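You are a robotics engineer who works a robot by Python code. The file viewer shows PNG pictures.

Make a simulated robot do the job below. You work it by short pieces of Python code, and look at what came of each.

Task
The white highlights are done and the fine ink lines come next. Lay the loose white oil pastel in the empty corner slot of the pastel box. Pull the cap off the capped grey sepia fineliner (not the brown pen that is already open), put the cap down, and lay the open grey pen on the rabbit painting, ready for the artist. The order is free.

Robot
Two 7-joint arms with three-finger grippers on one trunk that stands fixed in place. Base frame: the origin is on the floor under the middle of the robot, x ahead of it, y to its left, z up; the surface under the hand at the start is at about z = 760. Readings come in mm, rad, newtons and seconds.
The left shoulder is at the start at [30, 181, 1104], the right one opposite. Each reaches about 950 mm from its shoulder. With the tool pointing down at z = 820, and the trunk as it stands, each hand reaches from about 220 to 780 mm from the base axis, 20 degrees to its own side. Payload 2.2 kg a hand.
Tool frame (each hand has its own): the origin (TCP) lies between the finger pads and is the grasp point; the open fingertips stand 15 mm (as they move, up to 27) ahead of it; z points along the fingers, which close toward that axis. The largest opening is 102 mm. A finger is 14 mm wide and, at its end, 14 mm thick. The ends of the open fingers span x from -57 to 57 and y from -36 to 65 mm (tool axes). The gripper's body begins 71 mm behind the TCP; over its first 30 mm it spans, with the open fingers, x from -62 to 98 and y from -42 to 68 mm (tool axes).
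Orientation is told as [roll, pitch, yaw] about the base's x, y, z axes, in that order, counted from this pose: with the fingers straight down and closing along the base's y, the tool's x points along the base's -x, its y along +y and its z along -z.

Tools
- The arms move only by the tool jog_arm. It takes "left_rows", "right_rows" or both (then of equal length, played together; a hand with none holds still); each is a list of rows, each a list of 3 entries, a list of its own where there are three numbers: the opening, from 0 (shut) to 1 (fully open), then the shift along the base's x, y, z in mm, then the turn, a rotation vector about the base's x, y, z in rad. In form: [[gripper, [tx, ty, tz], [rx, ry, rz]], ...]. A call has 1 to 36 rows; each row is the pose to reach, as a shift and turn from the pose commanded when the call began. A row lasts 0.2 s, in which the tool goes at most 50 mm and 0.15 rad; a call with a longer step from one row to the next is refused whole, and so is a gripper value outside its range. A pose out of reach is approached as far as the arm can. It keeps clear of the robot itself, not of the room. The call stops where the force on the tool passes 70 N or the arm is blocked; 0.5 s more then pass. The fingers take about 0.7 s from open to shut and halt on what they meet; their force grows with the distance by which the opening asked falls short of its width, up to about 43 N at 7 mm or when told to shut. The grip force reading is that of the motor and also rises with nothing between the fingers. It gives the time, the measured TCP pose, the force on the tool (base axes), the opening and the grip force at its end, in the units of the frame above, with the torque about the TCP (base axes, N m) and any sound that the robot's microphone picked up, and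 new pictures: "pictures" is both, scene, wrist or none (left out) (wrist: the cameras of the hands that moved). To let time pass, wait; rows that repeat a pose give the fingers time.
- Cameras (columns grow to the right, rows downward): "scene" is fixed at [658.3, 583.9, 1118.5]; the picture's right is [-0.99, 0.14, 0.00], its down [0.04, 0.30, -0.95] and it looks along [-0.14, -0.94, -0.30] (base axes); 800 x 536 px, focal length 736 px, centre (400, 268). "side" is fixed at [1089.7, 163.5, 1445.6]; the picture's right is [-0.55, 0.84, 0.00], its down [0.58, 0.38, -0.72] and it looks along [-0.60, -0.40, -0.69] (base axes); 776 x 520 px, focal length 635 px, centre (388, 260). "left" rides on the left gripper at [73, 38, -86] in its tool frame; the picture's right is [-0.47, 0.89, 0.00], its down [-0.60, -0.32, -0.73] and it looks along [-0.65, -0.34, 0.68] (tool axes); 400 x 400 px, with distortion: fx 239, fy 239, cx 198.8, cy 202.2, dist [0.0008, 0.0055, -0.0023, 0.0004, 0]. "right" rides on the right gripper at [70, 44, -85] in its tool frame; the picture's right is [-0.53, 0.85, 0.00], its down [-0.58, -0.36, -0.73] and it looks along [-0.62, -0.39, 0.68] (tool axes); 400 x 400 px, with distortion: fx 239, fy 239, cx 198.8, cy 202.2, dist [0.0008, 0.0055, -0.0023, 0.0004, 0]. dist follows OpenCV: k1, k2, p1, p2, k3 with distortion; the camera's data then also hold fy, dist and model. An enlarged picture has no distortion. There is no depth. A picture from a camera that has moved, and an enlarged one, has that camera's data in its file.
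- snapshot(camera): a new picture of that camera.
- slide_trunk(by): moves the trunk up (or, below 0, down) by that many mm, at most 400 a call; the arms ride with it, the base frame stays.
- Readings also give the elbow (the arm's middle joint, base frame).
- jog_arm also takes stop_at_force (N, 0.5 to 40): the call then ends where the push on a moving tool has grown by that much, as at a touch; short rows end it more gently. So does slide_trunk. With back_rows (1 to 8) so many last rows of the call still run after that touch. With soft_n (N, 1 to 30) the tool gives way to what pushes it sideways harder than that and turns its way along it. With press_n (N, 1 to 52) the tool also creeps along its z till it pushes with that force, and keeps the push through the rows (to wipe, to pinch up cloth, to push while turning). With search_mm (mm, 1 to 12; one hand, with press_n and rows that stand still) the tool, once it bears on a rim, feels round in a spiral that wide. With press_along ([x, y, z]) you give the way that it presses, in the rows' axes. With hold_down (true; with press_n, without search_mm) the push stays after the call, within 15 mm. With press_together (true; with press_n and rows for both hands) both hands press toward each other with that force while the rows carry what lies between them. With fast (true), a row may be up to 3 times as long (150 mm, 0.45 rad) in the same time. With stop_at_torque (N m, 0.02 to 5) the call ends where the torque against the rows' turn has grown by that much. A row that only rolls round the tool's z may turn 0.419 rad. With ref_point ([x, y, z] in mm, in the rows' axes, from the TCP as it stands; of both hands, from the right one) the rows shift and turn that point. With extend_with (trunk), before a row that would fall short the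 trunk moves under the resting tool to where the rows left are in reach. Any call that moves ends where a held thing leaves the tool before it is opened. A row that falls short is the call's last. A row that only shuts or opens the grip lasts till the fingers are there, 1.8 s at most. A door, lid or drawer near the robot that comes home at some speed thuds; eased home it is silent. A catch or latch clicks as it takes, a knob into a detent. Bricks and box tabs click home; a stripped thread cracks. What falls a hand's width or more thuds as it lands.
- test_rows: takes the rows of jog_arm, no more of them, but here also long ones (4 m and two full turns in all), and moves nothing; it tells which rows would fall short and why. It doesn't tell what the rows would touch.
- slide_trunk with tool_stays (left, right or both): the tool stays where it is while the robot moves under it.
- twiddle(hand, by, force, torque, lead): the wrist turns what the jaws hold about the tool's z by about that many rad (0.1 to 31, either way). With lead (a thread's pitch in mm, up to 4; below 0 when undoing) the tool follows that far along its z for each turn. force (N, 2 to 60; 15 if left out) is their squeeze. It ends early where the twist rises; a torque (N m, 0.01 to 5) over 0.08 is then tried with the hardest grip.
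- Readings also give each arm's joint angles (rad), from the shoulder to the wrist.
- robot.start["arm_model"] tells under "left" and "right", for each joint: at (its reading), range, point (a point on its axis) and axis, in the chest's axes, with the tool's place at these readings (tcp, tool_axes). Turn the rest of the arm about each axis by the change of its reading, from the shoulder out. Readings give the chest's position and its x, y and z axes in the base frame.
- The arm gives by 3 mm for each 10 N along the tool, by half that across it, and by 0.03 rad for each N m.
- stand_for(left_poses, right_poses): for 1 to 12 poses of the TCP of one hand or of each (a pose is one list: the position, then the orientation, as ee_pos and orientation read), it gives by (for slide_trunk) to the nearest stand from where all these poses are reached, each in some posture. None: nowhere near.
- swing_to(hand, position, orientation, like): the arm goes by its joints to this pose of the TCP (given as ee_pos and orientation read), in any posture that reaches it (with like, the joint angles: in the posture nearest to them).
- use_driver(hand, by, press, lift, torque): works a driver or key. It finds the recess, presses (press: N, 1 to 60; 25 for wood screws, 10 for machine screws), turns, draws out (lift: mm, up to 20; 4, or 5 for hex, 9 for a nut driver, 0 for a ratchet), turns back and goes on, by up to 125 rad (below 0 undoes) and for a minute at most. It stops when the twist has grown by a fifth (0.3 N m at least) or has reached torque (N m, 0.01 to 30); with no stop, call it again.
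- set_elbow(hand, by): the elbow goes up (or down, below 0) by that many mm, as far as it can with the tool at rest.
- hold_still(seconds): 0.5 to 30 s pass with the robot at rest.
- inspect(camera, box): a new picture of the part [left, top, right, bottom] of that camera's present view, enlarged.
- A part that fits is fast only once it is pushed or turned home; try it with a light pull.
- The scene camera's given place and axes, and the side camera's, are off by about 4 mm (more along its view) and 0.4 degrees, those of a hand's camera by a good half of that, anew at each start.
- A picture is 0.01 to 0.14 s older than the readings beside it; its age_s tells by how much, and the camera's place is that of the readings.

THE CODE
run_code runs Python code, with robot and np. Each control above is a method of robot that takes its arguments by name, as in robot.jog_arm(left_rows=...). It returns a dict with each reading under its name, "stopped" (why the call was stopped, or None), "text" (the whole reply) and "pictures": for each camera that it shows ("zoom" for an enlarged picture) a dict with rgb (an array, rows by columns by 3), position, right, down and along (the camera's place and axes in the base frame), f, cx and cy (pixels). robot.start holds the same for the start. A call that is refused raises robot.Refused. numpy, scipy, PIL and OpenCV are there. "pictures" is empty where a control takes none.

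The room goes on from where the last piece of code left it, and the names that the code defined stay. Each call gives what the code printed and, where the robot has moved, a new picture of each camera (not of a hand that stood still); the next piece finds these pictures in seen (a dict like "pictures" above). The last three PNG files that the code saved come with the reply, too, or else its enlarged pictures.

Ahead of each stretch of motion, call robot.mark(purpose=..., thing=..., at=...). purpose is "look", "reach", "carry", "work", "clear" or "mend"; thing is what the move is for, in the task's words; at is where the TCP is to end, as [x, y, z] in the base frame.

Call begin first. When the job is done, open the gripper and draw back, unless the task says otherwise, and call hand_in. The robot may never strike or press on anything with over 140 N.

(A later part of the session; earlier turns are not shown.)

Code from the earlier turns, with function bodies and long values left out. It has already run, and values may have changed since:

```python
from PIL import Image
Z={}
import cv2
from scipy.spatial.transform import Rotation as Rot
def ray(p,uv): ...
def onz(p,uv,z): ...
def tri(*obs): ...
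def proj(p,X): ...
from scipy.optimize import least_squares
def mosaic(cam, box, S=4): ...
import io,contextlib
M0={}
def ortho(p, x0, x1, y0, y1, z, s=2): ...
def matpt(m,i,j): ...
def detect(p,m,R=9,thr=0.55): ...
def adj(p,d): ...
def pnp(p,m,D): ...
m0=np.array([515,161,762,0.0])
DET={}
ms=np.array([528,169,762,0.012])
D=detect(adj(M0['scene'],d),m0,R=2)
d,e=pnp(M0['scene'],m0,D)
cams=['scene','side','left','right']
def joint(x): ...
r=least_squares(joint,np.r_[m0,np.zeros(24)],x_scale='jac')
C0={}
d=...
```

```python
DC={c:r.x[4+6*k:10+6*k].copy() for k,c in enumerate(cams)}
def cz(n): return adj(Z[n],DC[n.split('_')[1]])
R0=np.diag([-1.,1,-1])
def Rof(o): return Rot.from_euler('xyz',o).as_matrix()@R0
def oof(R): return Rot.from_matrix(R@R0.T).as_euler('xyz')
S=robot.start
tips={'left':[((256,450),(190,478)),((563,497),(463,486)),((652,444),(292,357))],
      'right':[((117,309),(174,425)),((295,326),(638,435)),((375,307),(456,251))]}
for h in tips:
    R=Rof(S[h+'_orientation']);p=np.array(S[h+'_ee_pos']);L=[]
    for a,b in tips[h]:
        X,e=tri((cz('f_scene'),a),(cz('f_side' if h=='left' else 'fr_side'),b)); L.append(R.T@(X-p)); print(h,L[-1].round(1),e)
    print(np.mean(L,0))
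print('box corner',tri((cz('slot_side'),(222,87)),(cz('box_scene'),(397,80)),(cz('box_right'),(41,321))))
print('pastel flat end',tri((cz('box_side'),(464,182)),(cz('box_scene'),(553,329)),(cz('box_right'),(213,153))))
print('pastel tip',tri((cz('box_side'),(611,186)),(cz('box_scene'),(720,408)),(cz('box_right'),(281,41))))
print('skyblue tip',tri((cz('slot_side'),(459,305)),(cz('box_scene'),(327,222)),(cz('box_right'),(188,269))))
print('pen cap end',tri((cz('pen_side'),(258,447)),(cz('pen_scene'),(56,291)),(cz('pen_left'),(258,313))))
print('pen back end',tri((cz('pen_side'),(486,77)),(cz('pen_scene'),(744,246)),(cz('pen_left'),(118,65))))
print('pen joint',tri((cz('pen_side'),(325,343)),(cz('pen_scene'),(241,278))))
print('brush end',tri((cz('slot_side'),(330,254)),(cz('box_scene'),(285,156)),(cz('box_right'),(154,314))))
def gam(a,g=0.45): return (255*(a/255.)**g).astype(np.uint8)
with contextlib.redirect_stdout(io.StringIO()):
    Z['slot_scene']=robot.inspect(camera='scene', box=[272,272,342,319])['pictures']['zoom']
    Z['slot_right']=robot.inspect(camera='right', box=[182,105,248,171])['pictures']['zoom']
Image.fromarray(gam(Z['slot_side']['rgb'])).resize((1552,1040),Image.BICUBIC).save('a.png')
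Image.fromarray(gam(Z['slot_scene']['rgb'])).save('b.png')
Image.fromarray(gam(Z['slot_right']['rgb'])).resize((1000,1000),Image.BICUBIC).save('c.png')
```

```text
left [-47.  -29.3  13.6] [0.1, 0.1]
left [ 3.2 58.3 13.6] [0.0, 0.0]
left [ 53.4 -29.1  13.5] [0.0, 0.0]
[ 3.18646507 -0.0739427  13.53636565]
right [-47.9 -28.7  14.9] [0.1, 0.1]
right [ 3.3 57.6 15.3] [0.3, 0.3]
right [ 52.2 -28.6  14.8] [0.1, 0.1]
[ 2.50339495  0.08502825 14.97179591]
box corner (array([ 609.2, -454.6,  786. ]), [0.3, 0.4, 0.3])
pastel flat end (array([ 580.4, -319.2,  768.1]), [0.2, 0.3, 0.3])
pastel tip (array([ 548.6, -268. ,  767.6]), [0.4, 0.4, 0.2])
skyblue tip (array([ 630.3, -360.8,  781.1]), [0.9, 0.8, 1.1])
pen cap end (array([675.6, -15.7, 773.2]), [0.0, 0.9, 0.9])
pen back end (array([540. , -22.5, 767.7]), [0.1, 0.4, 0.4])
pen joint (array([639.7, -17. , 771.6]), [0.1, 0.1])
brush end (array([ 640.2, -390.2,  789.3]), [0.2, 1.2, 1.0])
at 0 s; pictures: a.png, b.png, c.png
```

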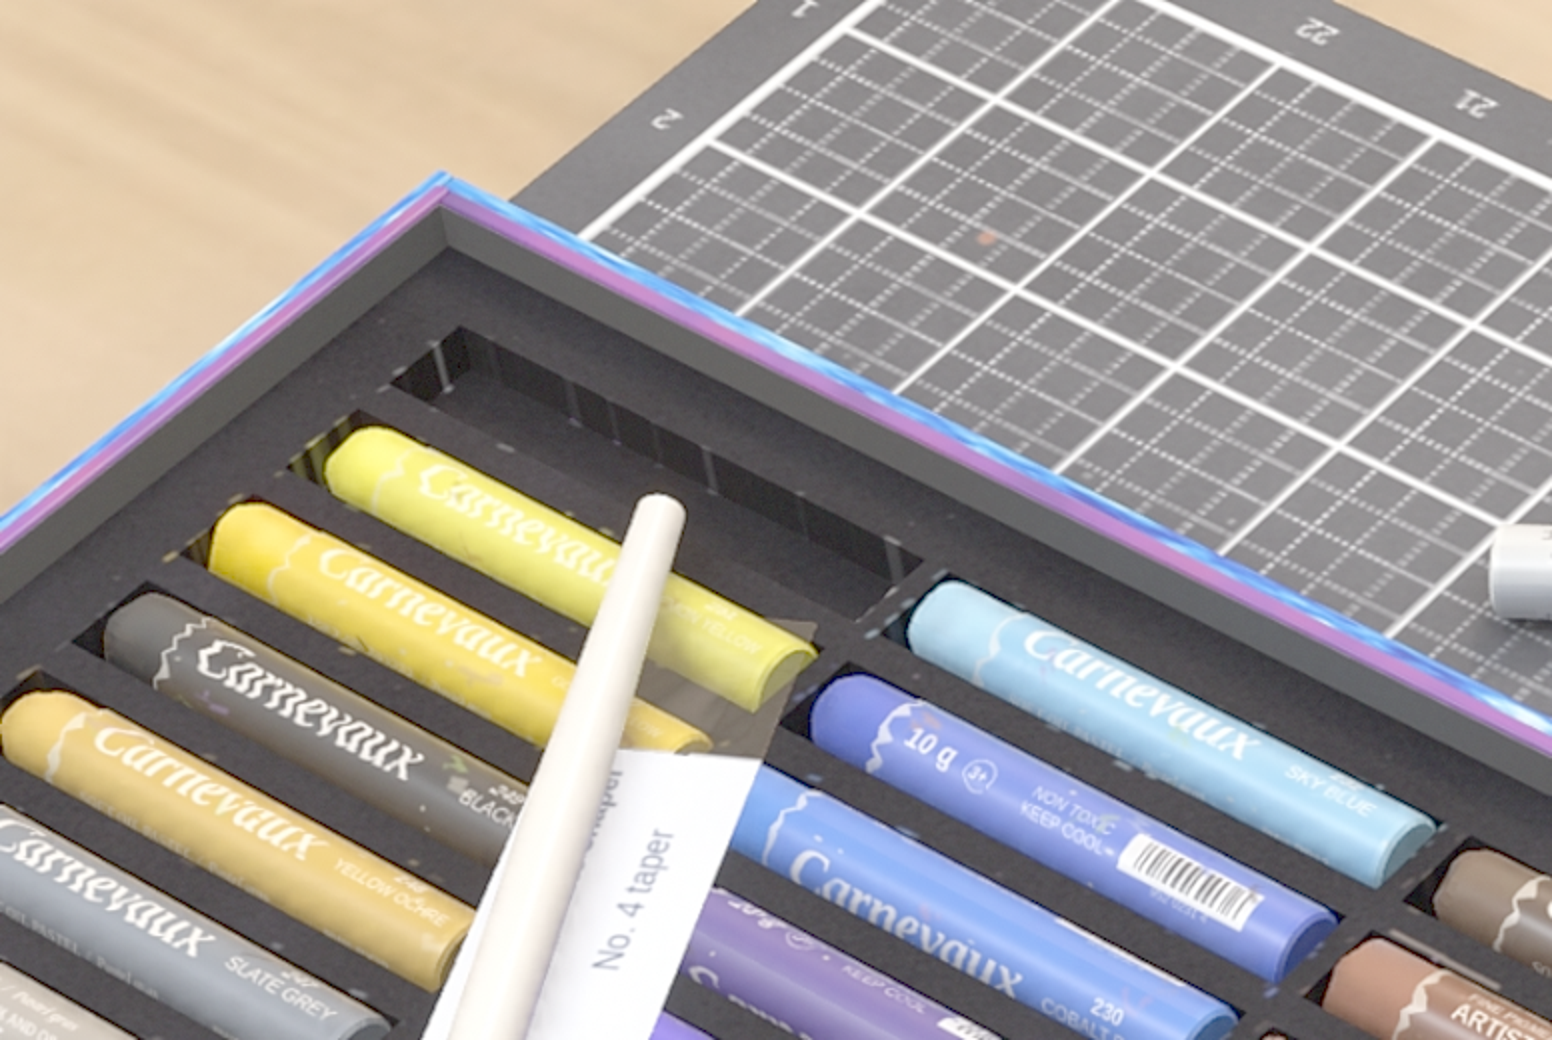

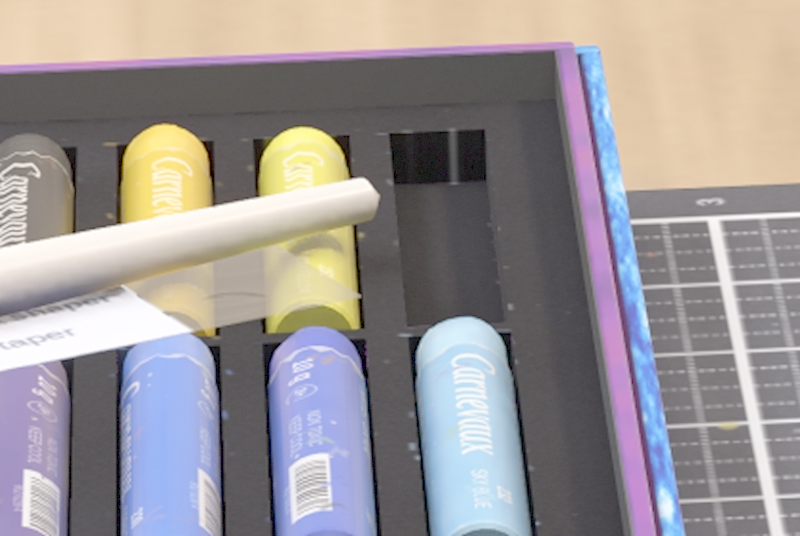

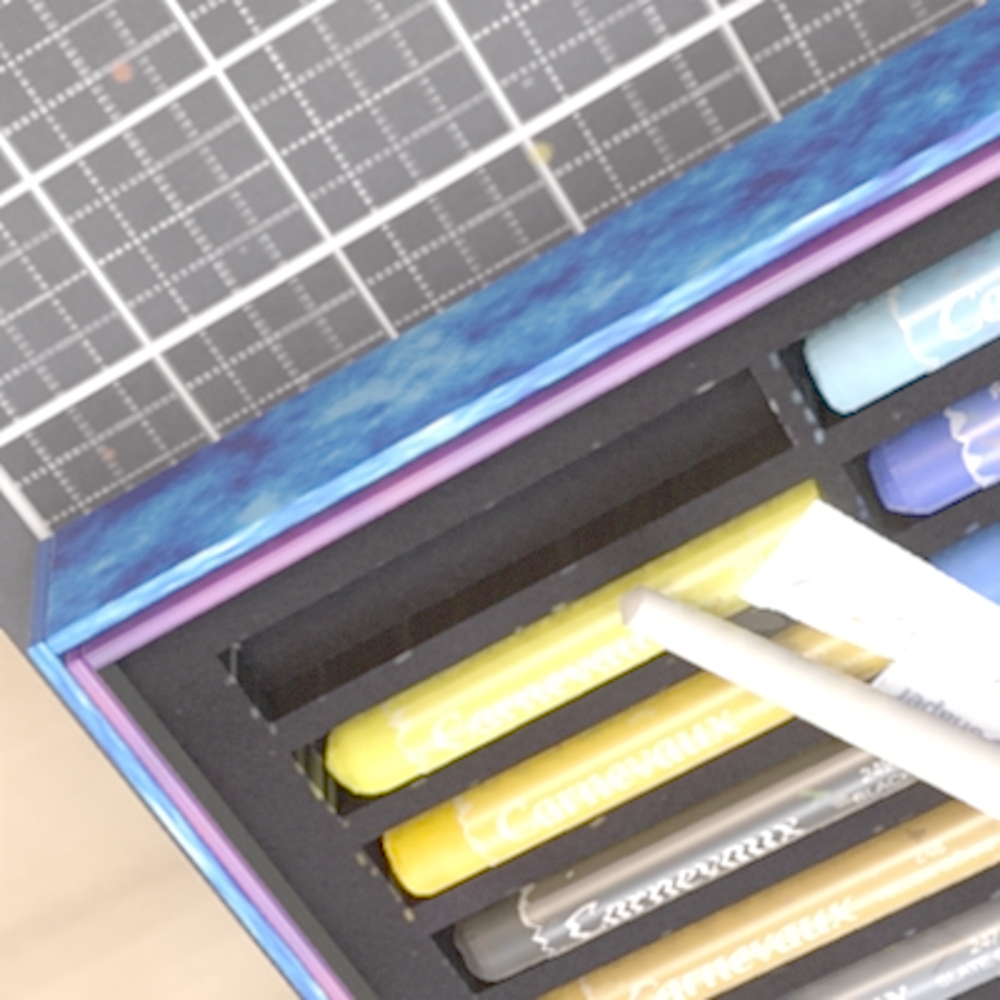

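```python
FD=np.array([[-0.866,-0.5],[0,1],[0.866,-0.5]])
def joint2(x):
    rr=[joint(x)]
    for h in tips:
        R=Rof(S[h+'_orientation']);p=np.array(S[h+'_ee_pos'])
        for k,(a,b) in enumerate(tips[h]):
            X=p+R@np.r_[FD[k]*57.9,14.5]
            rr.append((proj(adj(Z['f_scene'],x[4:10]),X)-a)/4)
            rr.append((proj(adj(Z['f_side' if h=='left' else 'fr_side'],x[10:16]),X)-b)/4)
    return np.concatenate(rr)
r2=least_squares(joint2,r.x,x_scale='jac'); mat=r2.x[:4]; print(mat)
DC={c:r2.x[4+6*k:10+6*k].copy() for k,c in enumerate(cams)}
for c in cams: print(c,DC[c][:3].round(1),np.degrees(DC[c][3:]).round(2)); C0[c]=adj(M0[c],DC[c])
a=lambda u,v:(cz('slot_side'),(u/2,v/2)); b=lambda u,v:(cz('slot_scene'),(u,v)); c_=lambda u,v:(cz('slot_right'),(u/2.5,v/2.5))
print('slot c1',tri(a(461,326),b(485,129),c_(218,656)))
print('slot c2',tri(a(390,383),b(389,133),c_(268,722)))
print('slot c3',tri(a(924,561),c_(750,368)))
print('slot c4',tri(a(853,621),c_(793,445)))
print('slot floor',tri(a(467,372),b(487,181)))
print('wall in top',tri(a(443,207),b(555,52)))
print('wall in bottom',tri(a(448,246),b(556,99)))
print('brush end',tri(a(662,506),b(375,199),c_(628,607)))
print('tape corner',tri(a(816,622),b(360,297),c_(818,499)))
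pf,_=tri((cz('box_side'),(464,182)),(cz('box_scene'),(553,329)),(cz('box_right'),(213,153)))
pt,_=tri((cz('box_side'),(611,186)),(cz('box_scene'),(720,408)),(cz('box_right'),(281,41)))
print(pf,pt,np.linalg.norm(pf-pt),np.degrees(np.arctan2(*(pf-pt)[1::-1])))
def grid(img,x0,x1,y0,y1,s,step=10):
    img=img.copy()
    for x in range(int(np.ceil(x0/step))*step,x1,step):
        v=int((x1-x)*s); cv2.line(img,(0,v),(14,v),(255,0,0),1); cv2.putText(img,str(x),(15,v+4),0,0.4,(255,255,0),1)
    for y in range(int(np.ceil(y0/step))*step,y1,step):
        u=int((y1-y)*s); cv2.line(img,(u,0),(u,14),(255,0,0),1); cv2.putText(img,str(y),(u-16,26),0,0.4,(255,255,0),1)
    return img
o=lambda c,*a:grid(ortho(C0[c],*a),*a[:4],a[5])
Image.fromarray(np.hstack([o('side',530,620,-340,-250,mat[2]+5.5,8),o('right',530,620,-340,-250,mat[2]+5.5,8)])).save('a.png')
Image.fromarray(np.hstack([o('side',530,700,-50,10,770,6),o('left',530,700,-50,10,770,6),o('side',510,680,80,170,767.5,6)])).save('b.png')
for yaw in (-90,90,-58,122):
    print(yaw,robot.stand_for(right_poses=[[633,-405,810,0,0,np.radians(yaw)]])['text'])
```

```text
[5.20534834e+02 1.54635635e+02 7.61815660e+02 2.90650467e-04]
scene [-1.  -3.3  3. ] [-0.11  0.31 -0.47]
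side [-0.6 -1.5 -3.5] [-0.3  -0.2   0.18]
left [ 4.5  0.8 -2.8] [-0.13  0.25  0.16]
right [ 2.7 -0.4  2.1] [-0.13  0.06 -0.28]
slot c1 (array([ 626.7, -439. ,  780.7]), [0.1, 0.3, 0.4])
slot c2 (array([ 638.5, -439.2,  780.6]), [0.1, 0.1, 0.2])
slot c3 (array([ 627. , -366.4,  780.8]), [0.1, 0.1])
slot c4 (array([ 638.7, -366.8,  780.6]), [0.1, 0.1])
slot floor (array([ 626.5, -439.8,  773. ]), [0.3, 0.3])
wall in top (array([ 616.9, -449.7,  787. ]), [0.1, 0.1])
wall in bottom (array([ 616.9, -450.4,  780.3]), [0.1, 0.1])
brush end (array([ 642. , -391.2,  788.7]), [0.1, 0.8, 0.8])
tape corner (array([ 644. , -366.7,  784.7]), [0.1, 0.2, 0.2])
[ 582.5 -319.7  767.7] [ 550.8 -268.5  767.2] 60.221092650333084 -58.23666758012183
-90 by: 0.0
90 by: 0.0
-58 by: 0.0
122 by: 0.0
at 0 s; pictures: scene, side, a.png, b.png
```

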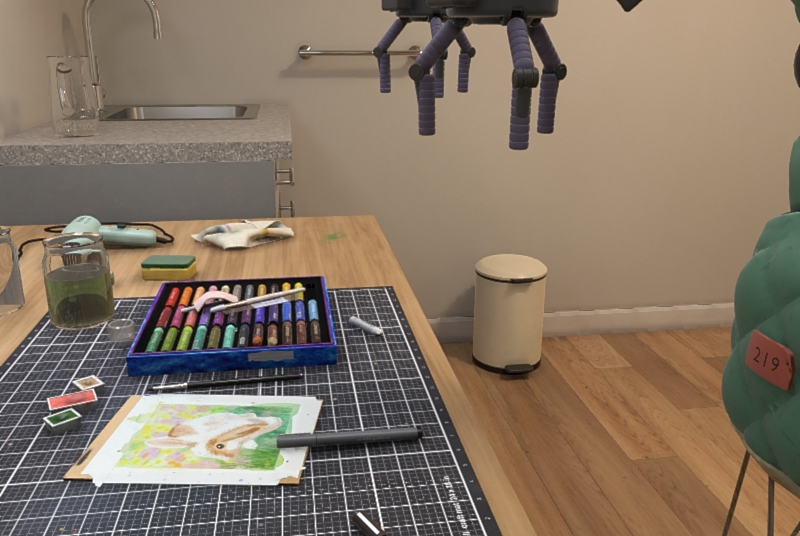

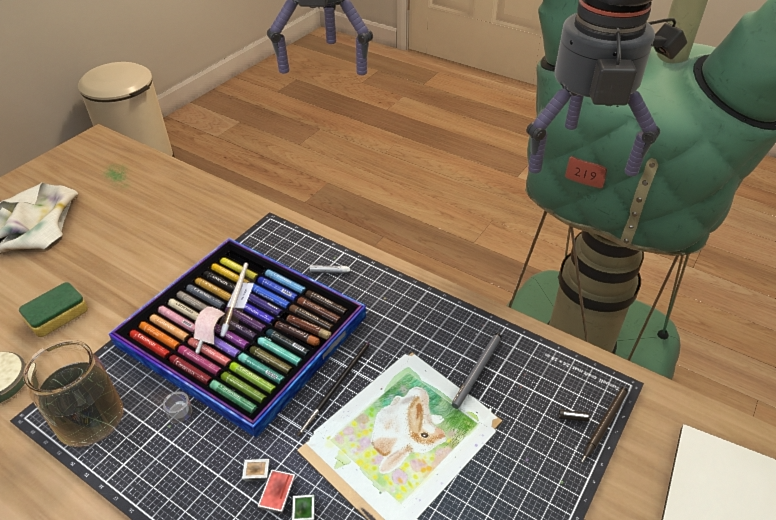

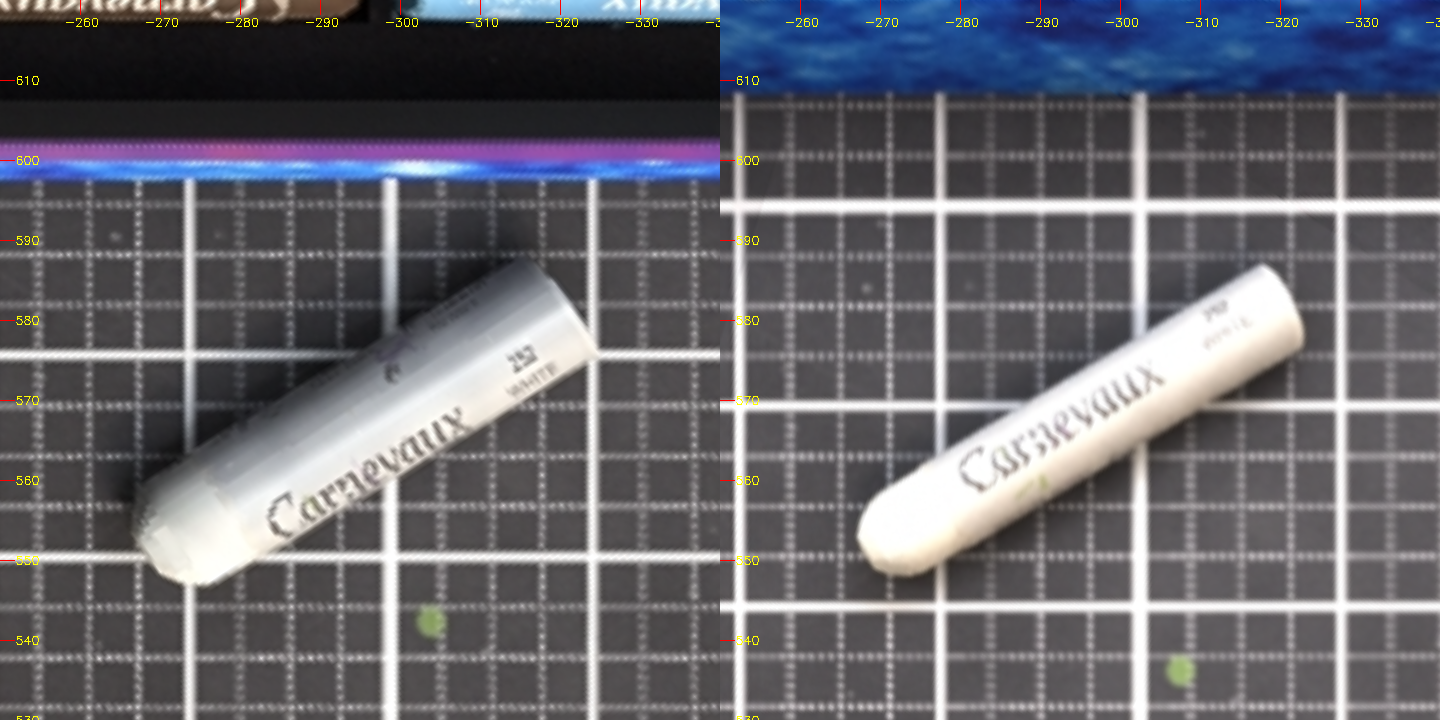

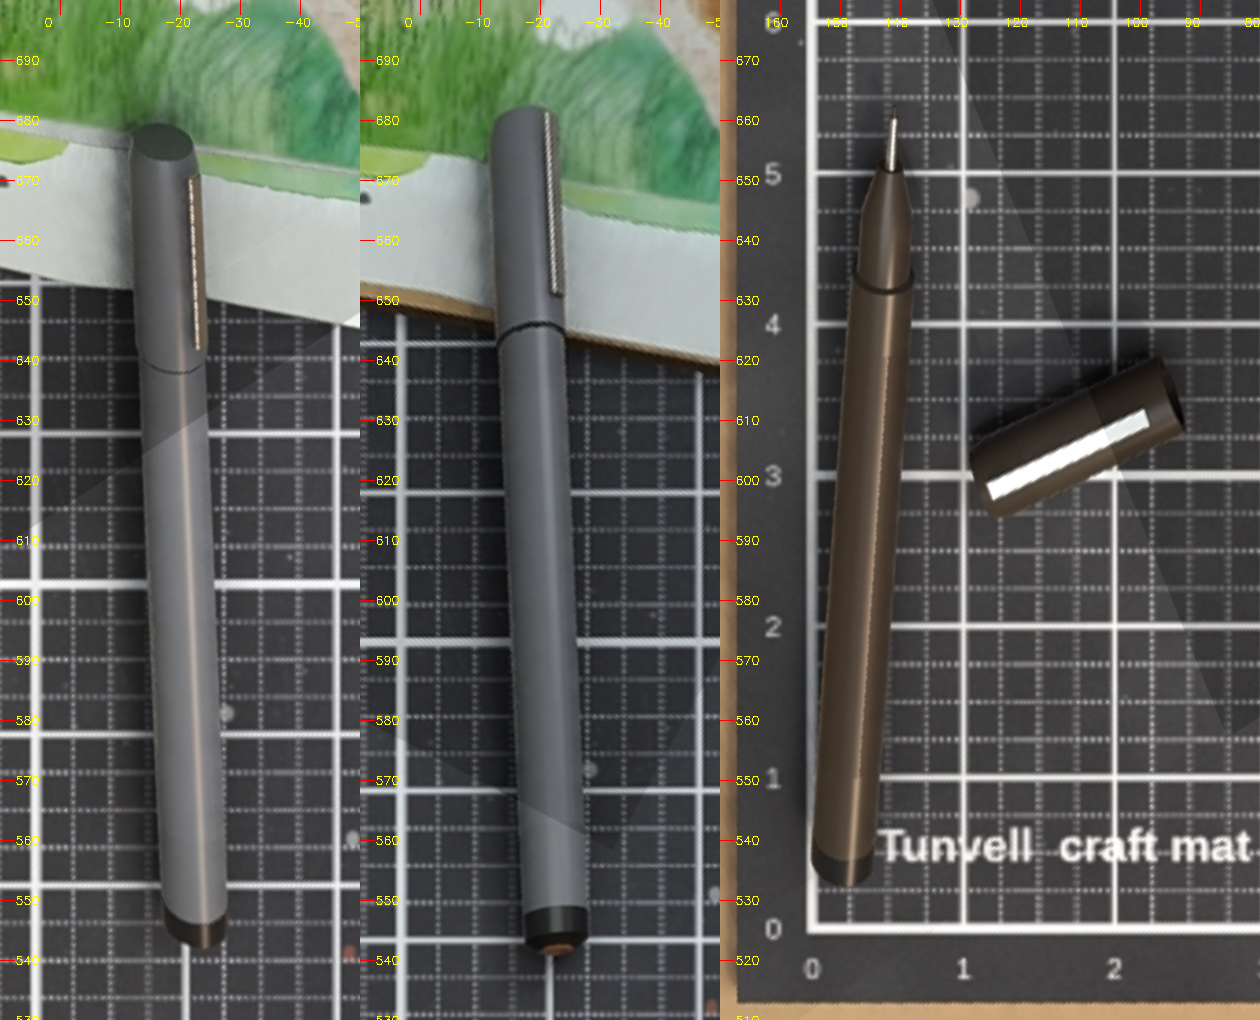

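```python
from scipy.interpolate import CubicSpline
ST=dict(robot.start)
def pose(h): return np.array(ST[h+'_ee_pos'],float),Rof(ST[h+'_orientation'])
def Ryaw(deg,pitch=0,roll=0): return Rof(np.radians([roll,pitch,deg]))
def ease(t): return t*t*(3-2*t)
def bez(P,s):
    P=[np.array(p,float) for p in P]
    while len(P)>1: P=[a+(b-a)*s for a,b in zip(P[:-1],P[1:])]
    return P[0]
def path(h,p1,R1,g0,g1=None,ctrl=(),n=None,rot=(0,1),grip=(0,0.8),vmax=42,wmax=0.135):
    p0,Ra=pose(h); g1=g0 if g1 is None else g1
    rv=np.zeros(3) if R1 is None else Rot.from_matrix(R1@Ra.T).as_rotvec()
    for N in ([n] if n else range(2,37)):
        rows=[]
        for k in range(1,N+1):
            t=k/N; s=ease(t)
            u=np.clip((t-rot[0])/(rot[1]-rot[0]),0,1); u=0.5*u+0.5*ease(u)
            w=np.clip((t-grip[0])/(grip[1]-grip[0]),0,1)
            rows.append([float(g0+(g1-g0)*w),(bez([p0,*ctrl,p1],s)-p0).round(2).tolist(),(rv*u).round(5).tolist()])
        T=np.array([[0,0,0]]+[q[1] for q in rows]);W=np.array([[0,0,0]]+[q[2] for q in rows])
        if np.linalg.norm(np.diff(T,axis=0),axis=1).max()<=vmax and np.linalg.norm(np.diff(W,axis=0),axis=1).max()<=wmax: break
    return rows
def jog(**k):
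    r=robot.jog_arm(**k); ST.update(r); print(r['text']); return r
ax=(pf-pt); ax[2]=0; ax/=np.linalg.norm(ax)
Rp=Ryaw(-58.4)
gp=(pf+pt)/2+3*ax-4.2*Rp[:,1]; gp[2]=mat[2]+2+27
print(gp)
pre=gp+[0,0,22]
rows=path('right',pre,Rp,1.0,0.4,ctrl=[pre+[0,0,110]],rot=(0,0.9))
t=robot.test_rows(right_rows=rows); print(len(rows),t['text'])
```

```text
[ 564.65198222 -298.85143007  790.81565969]
11 every row is in reach
at 0 s; pictures: scene, side
```

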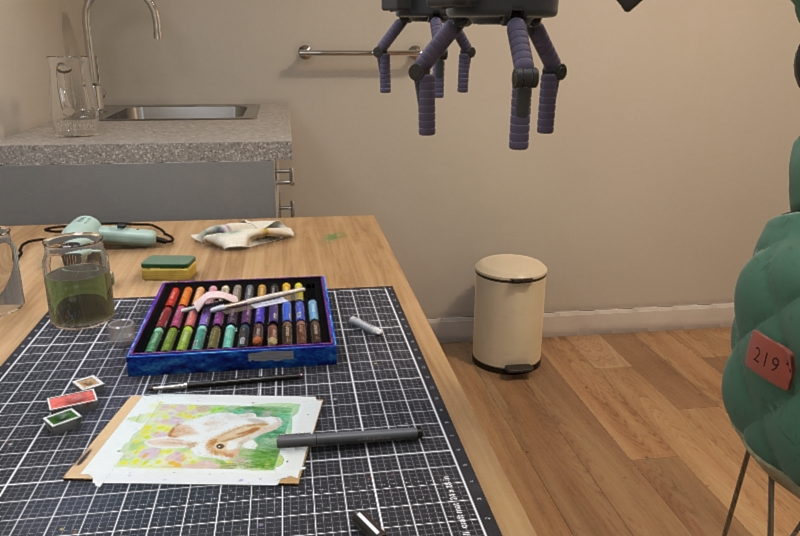

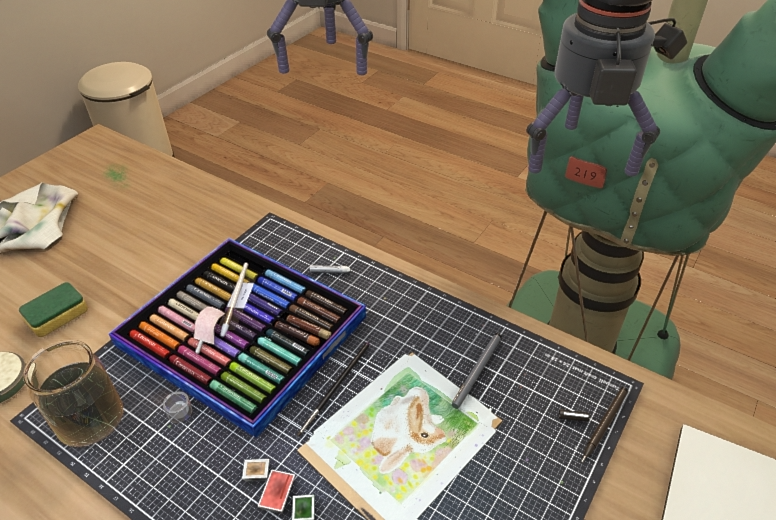

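```python
robot.mark(purpose='reach',thing='loose white oil pastel',at=gp.round(1).tolist())
jog(right_rows=rows)
BASE={c:adj(robot.start['pictures'][c],DC[c]) for c in ('scene','side')}
def zoom(c,X,w=130):
    u,v=proj(BASE[c],X); H,W=BASE[c]['rgb'].shape[:2]; h=w*H/W
    l=int(np.clip(u-w/2,0,W-w));t=int(np.clip(v-h/2,0,H-h))
    return adj(robot.inspect(camera=c,box=[l,t,int(l+w),int(t+h)])['pictures']['zoom'],DC[c])
def circ(img,p,c,e1,e2,r,col):
    a=np.linspace(0,2*np.pi,40)[:,None]
    uv=proj(p,c+r*(np.cos(a)*e1+np.sin(a)*e2))
    cv2.polylines(img,[np.round(uv*16).astype(np.int32)],True,col,1,cv2.LINE_AA,4)
def drawf(p,h,rr,zt):
    img=p['rgb'].copy(); P,R=pose(h)
    for d in FD: circ(img,p,P+R@np.r_[d*rr,zt],R[:,0],R[:,1],7,(0,255,0))
    return img
P,R=pose('right')
za=zoom('scene',P-[0,0,25]);zb=zoom('side',P-[0,0,25],110)
rr=ST['right_width']/2+8
Image.fromarray(drawf(za,'right',rr,26)).save('a.png');Image.fromarray(drawf(zb,'right',rr,26)).save('b.png')
```

```text
time_s: 3.6
left_ee_pos: [495.0, 14.4, 1059.6]
left_orientation: [0.003, 0.001, 0.0]
left_wrist_force: [0.3, 0.6, 0.3]
left_ft_torque: [-0.02, -0.01, 0.01]
left_width: 100.1
left_gripper_force: 0.0
left_joint angles: [-0.447, 0.424, 0.187, 1.621, -0.358, 1.091, 0.642]
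left_elbow: [222.7, 195.9, 1420.8]
right_ee_pos: [562.8, -298.3, 813.8]
right_orientation: [-0.007, -0.001, -1.02]
right_wrist_force: [-0.5, 0.1, 1.0]
right_ft_torque: [-0.02, -0.01, -0.05]
right_width: 39.1
right_gripper_force: 0.0
right_joint angles: [0.237, 0.606, 0.433, 1.37, -0.538, 0.723, 1.189]
right_elbow: [307.9, -317.5, 1284.2]
right joints allow a turn about the tool's z of: [1.745, -4.189]
trunk travel left (down, up): [-188.0, 352.0]
chest position: [3.3, -1.5, 1102.7]
chest axes: [[1.0, 0.0, -0.0033], [0.0, 1.0, 0.0009], [0.0033, -0.0009, 1.0]]
at 4 s; pictures: scene, right, side, a.png, b.png
```

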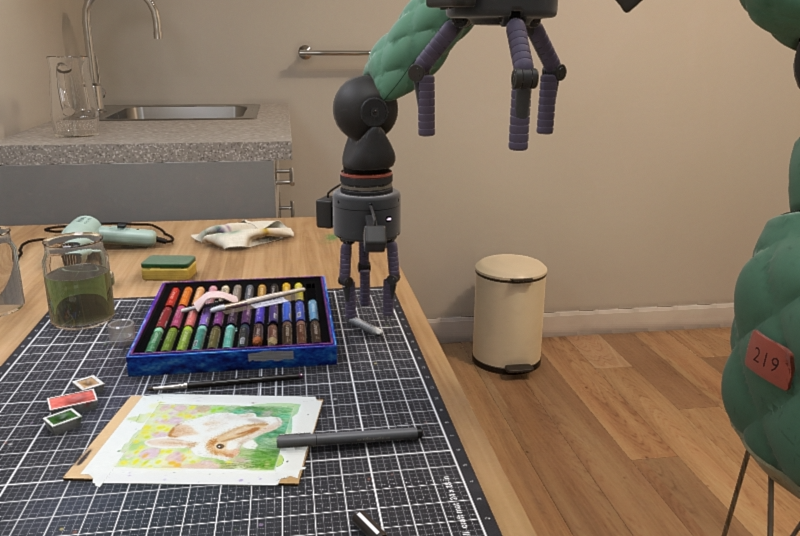

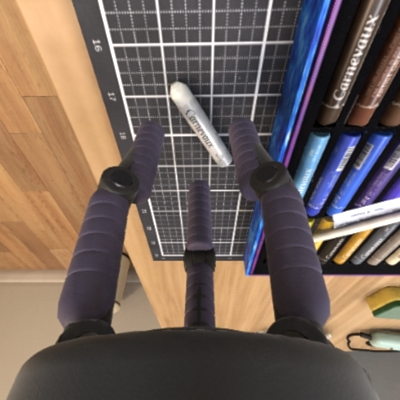

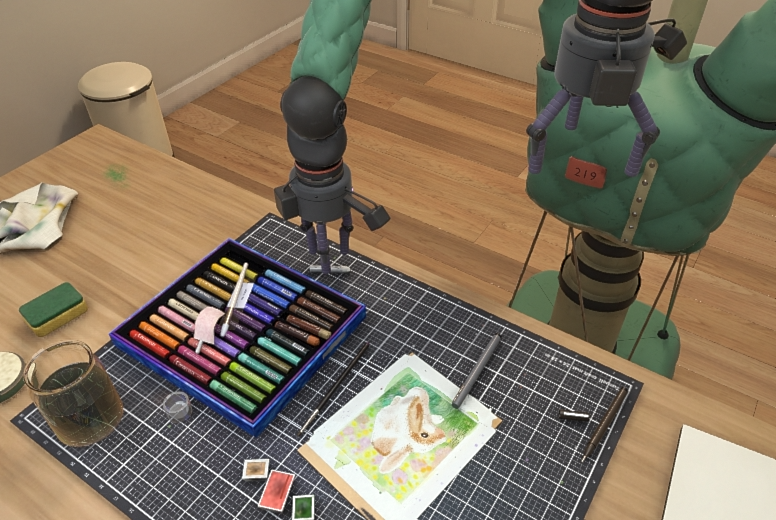

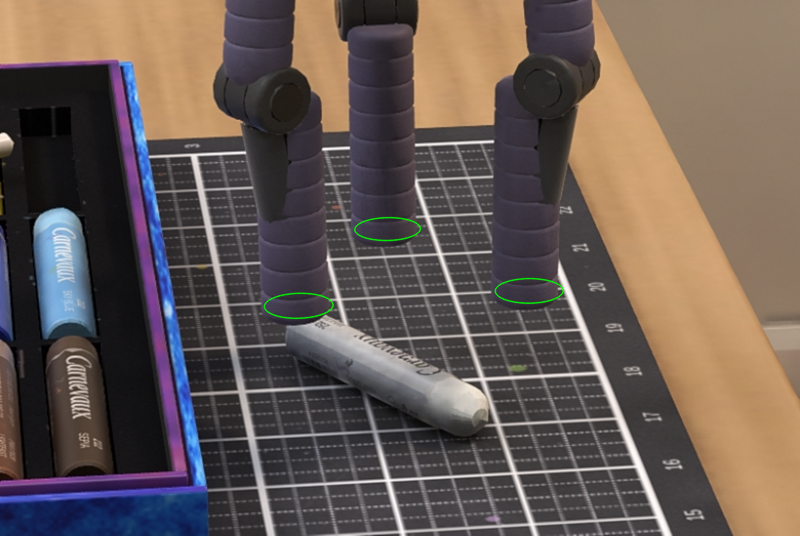

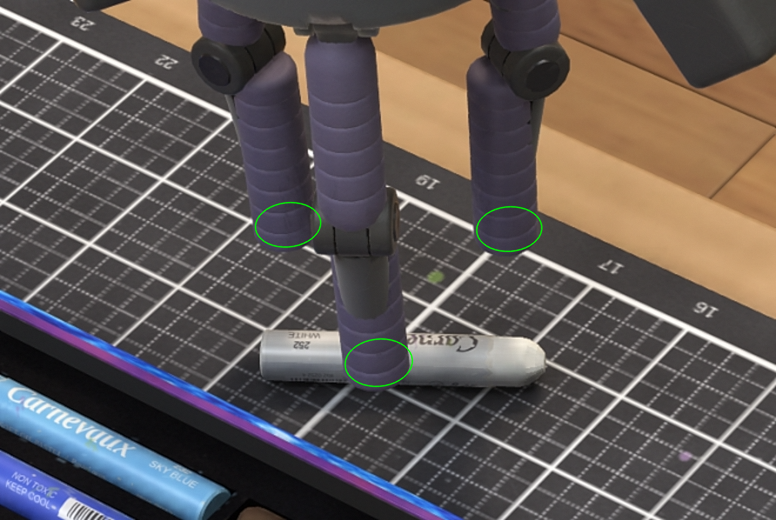

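```python
g=gp+[-0.9,0.3,0]; g[2]=792.0
rows=path('right',g,Rp,0.4,0.3,n=4)
jog(right_rows=rows)
P,R=pose('right'); print(P-g)
if abs(P[2]-g[2])<1.0 and np.linalg.norm(P[:2]-g[:2])<2:
    jog(right_rows=[[0.22,[0,0,0],[0,0,0]],[0.15,[0,0,0],[0,0,0]]])
P,R=pose('right')
za=zoom('scene',P-[0,0,15]);zb=zoom('side',P-[0,0,25],110)
rr=ST['right_width']/2+8
Image.fromarray(drawf(za,'right',rr,28)).save('a.png');Image.fromarray(drawf(zb,'right',rr,28)).save('b.png')
```

```text
time_s: 4.8
left_ee_pos: [495.1, 14.4, 1059.6]
left_orientation: [0.003, 0.001, 0.0]
left_wrist_force: [-0.1, -1.0, -0.9]
left_ft_torque: [-0.02, 0.02, -0.05]
left_width: 100.1
left_gripper_force: 0.0
left_joint angles: [-0.447, 0.424, 0.187, 1.621, -0.358, 1.091, 0.642]
left_elbow: [222.7, 195.9, 1420.8]
right_ee_pos: [565.5, -297.8, 793.3]
right_orientation: [0.004, 0.003, -1.018]
right_wrist_force: [0.0, -0.6, -0.7]
right_ft_torque: [0.02, 0.01, -0.02]
right_width: 28.8
right_gripper_force: 0.0
right_joint angles: [0.253, 0.641, 0.443, 1.351, -0.541, 0.688, 1.185]
right_elbow: [315.6, -321.1, 1270.1]
right joints allow a turn about the tool's z of: [1.745, -4.189]
trunk travel left (down, up): [-188.0, 352.0]
chest position: [4.4, -0.3, 1102.6]
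chest axes: [[1.0, 0.0, -0.0034], [0.0, 1.0, 0.0009], [0.0034, -0.0009, 1.0]]
[1.74801778 0.75143007 1.3       ]
at 5 s; pictures: scene, right, side, a.png, b.png
```

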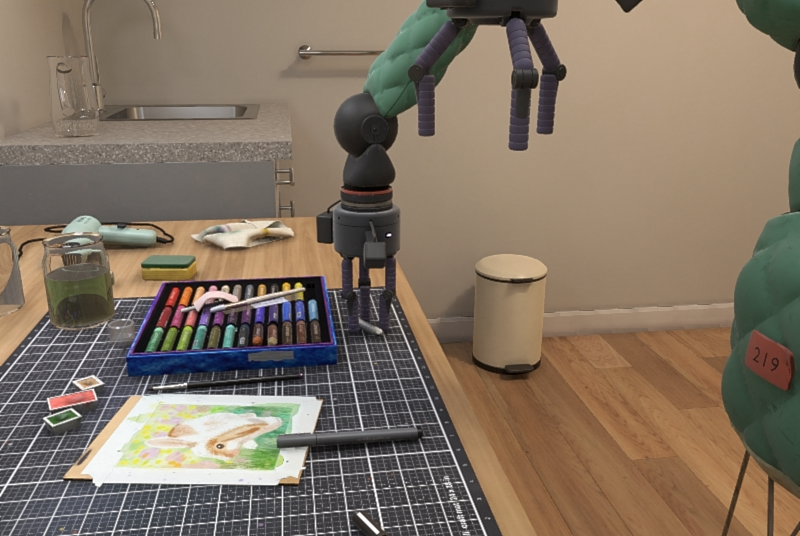

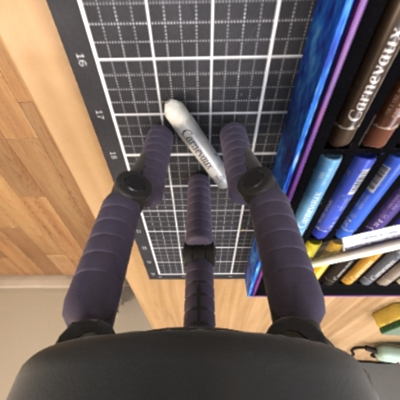

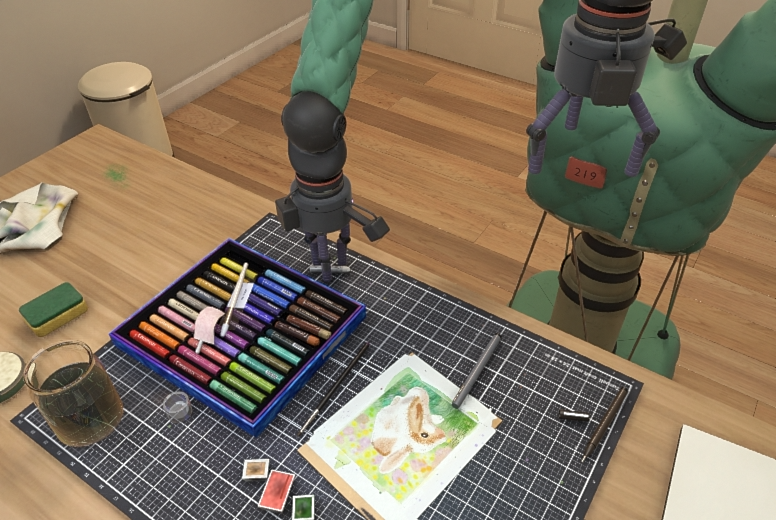

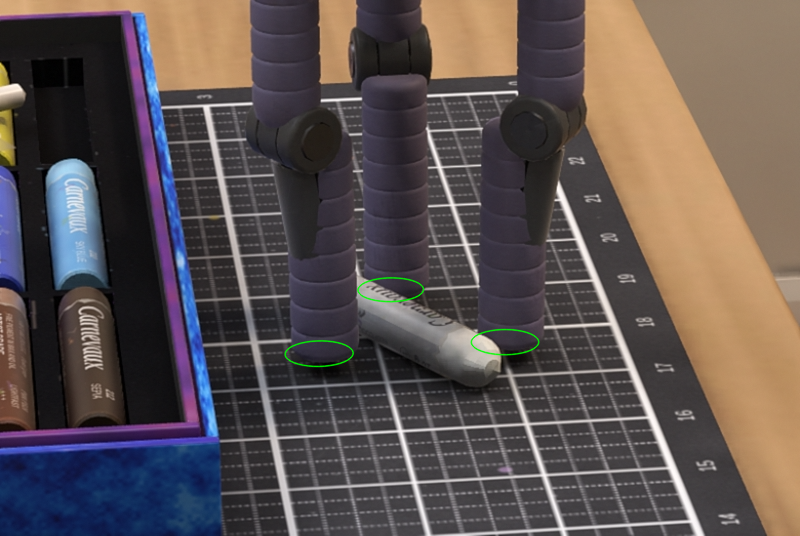

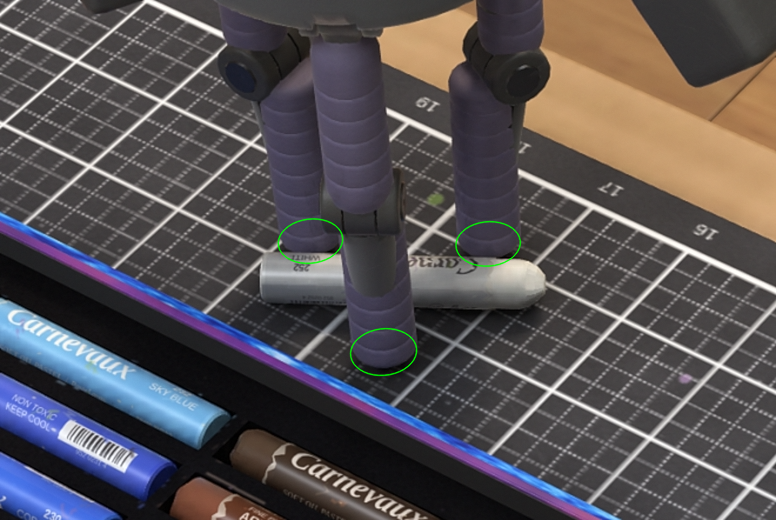

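```python
jog(right_rows=[[0.25,[0,0,-1.5],[0,0,0]],[0.15,[0,0,-1.5],[0,0,0]]])
P,R=pose('right')
za=zoom('scene',P-[0,0,15]);zb=zoom('side',P-[0,0,25],110)
rr=ST['right_width']/2+8
Image.fromarray(drawf(za,'right',rr,28)).save('a.png');Image.fromarray(drawf(zb,'right',rr,28)).save('b.png')
```

```text
time_s: 5.6
left_ee_pos: [495.1, 14.4, 1059.6]
left_orientation: [0.003, 0.001, 0.0]
left_wrist_force: [-0.4, 0.6, 0.4]
left_ft_torque: [0.0, -0.01, 0.01]
left_width: 100.1
left_gripper_force: 0.1
left_joint angles: [-0.447, 0.424, 0.187, 1.621, -0.358, 1.091, 0.642]
left_elbow: [222.7, 195.9, 1420.8]
right_ee_pos: [564.5, -297.8, 791.8]
right_orientation: [0.01, 0.001, -1.022]
right_wrist_force: [-0.5, -0.1, 0.8]
right_ft_torque: [0.0, 0.01, 0.0]
right_width: 15.6
right_gripper_force: 11.9
right_joint angles: [0.255, 0.639, 0.449, 1.354, -0.548, 0.674, 1.192]
right_elbow: [315.7, -321.6, 1271.0]
right joints allow a turn about the tool's z of: [1.745, -4.189]
trunk travel left (down, up): [-188.0, 352.0]
chest position: [4.3, -0.3, 1102.6]
chest axes: [[1.0, 0.0, -0.0033], [0.0, 1.0, 0.0009], [0.0033, -0.0009, 1.0]]
at 6 s; pictures: scene, right, side, a.png, b.png
```

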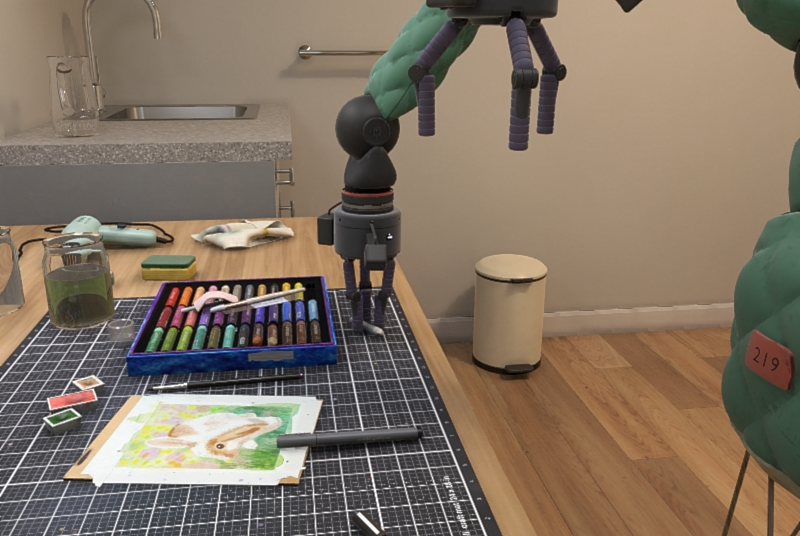

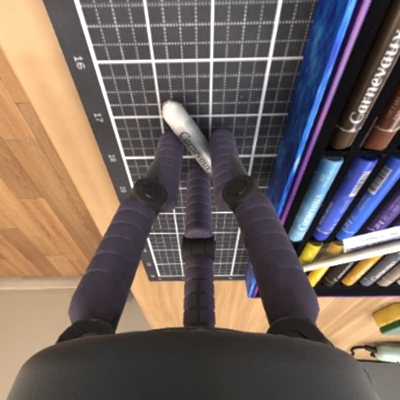

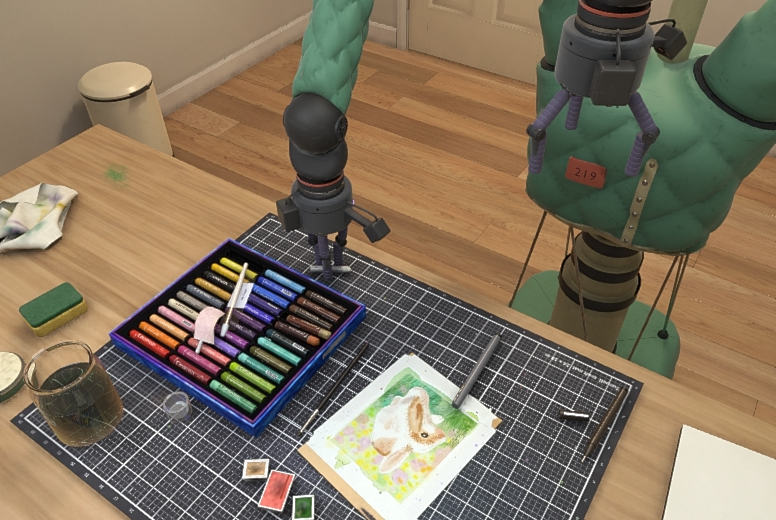

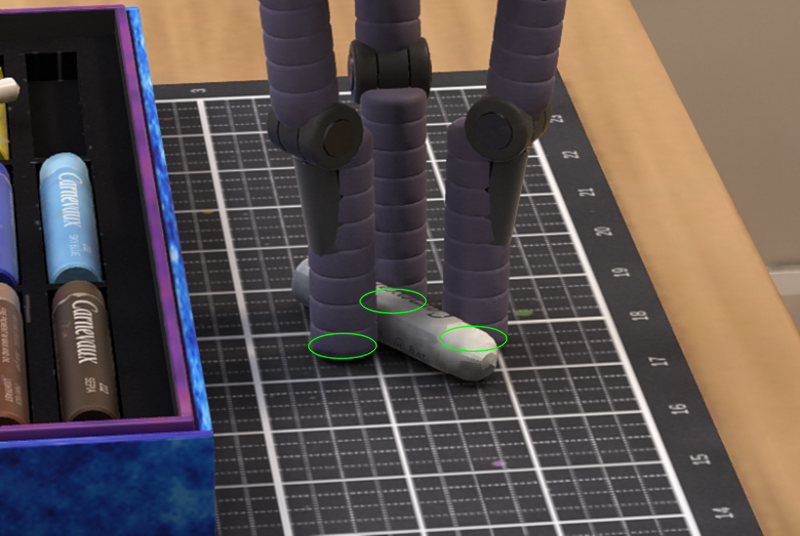

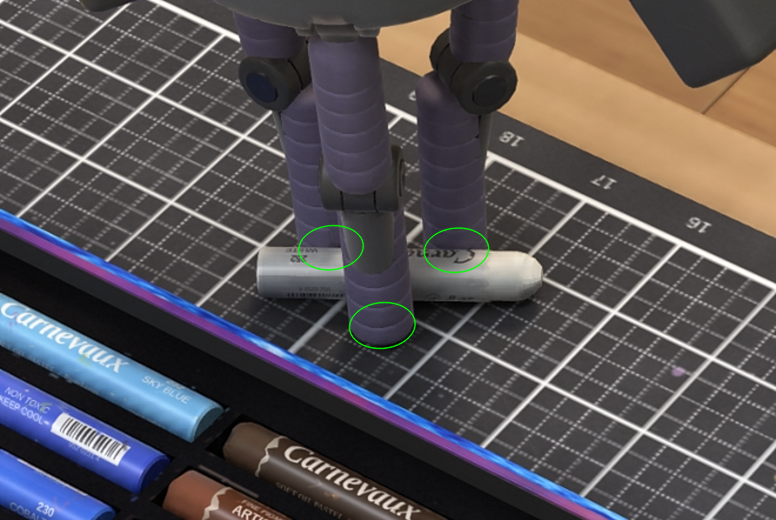

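```python
tgt=np.array([628.8,-406,826.])
robot.mark(purpose='carry',thing='white oil pastel to the empty corner slot',at=[628.8,-406,816])
P,R=pose('right')
rows=path('right',tgt,Rot.from_euler('z',-31.6,degrees=True).as_matrix()@R,0.15,ctrl=[P+[0,0,75],tgt+[-10,15,35]],n=11,rot=(0.2,0.9))
print(np.array([q[1] for q in rows]))
jog(right_rows=rows)
P,R=pose('right')
za=zoom('scene',P-[0,0,25],100);zb=zoom('side',P-[0,0,30],110)
zc=robot.inspect(camera='right',box=[130,70,270,210])['pictures']['zoom']
Image.fromarray(gam(za['rgb'],0.6)).save('a.png');Image.fromarray(gam(zb['rgb'],0.6)).save('b.png');Image.fromarray(gam(zc['rgb'],0.6)).resize((800,800),Image.BICUBIC).save('c.png')
```

```text
[[ 9.0000e-02 -1.5000e-01  5.1100e+00]
 [ 1.1700e+00 -2.0100e+00  1.7800e+01]
 [ 4.8300e+00 -8.2800e+00  3.3310e+01]
 [ 1.2040e+01 -2.0600e+01  4.7130e+01]
 [ 2.2450e+01 -3.8360e+01  5.6120e+01]
 [ 3.4490e+01 -5.8800e+01  5.9050e+01]
 [ 4.5960e+01 -7.8140e+01  5.6440e+01]
 [ 5.4990e+01 -9.3210e+01  5.0140e+01]
 [ 6.0740e+01 -1.0261e+02  4.2650e+01]
 [ 6.3530e+01 -1.0703e+02  3.6600e+01]
 [ 6.4300e+01 -1.0820e+02  3.4200e+01]]
time_s: 8.3
left_ee_pos: [494.4, 14.3, 1060.1]
left_orientation: [0.003, 0.001, 0.0]
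left_wrist_force: [-0.6, 0.6, -0.3]
left_ft_torque: [-0.02, 0.0, 0.01]
left_width: 100.1
left_gripper_force: 0.1
left_joint angles: [-0.449, 0.421, 0.187, 1.625, -0.358, 1.091, 0.642]
left_elbow: [223.0, 198.9, 1420.9]
right_ee_pos: [628.5, -407.0, 824.8]
right_orientation: [0.003, -0.005, -1.568]
right_wrist_force: [-0.1, -0.4, -0.4]
right_ft_torque: [0.01, 0.01, -0.03]
right_width: 15.6
right_gripper_force: 12.7
right_joint angles: [0.363, 0.817, 0.278, 1.023, -0.415, 0.925, 1.44]
right_elbow: [329.7, -351.6, 1231.5]
right joints allow a turn about the tool's z of: [1.571, -4.363]
trunk travel left (down, up): [-188.0, 352.0]
chest position: [4.5, -0.7, 1102.6]
chest axes: [[1.0, 0.0, -0.0036], [0.0, 1.0, 0.0013], [0.0036, -0.0013, 1.0]]
at 8 s; pictures: scene, right, side, a.png, b.png, c.png
```

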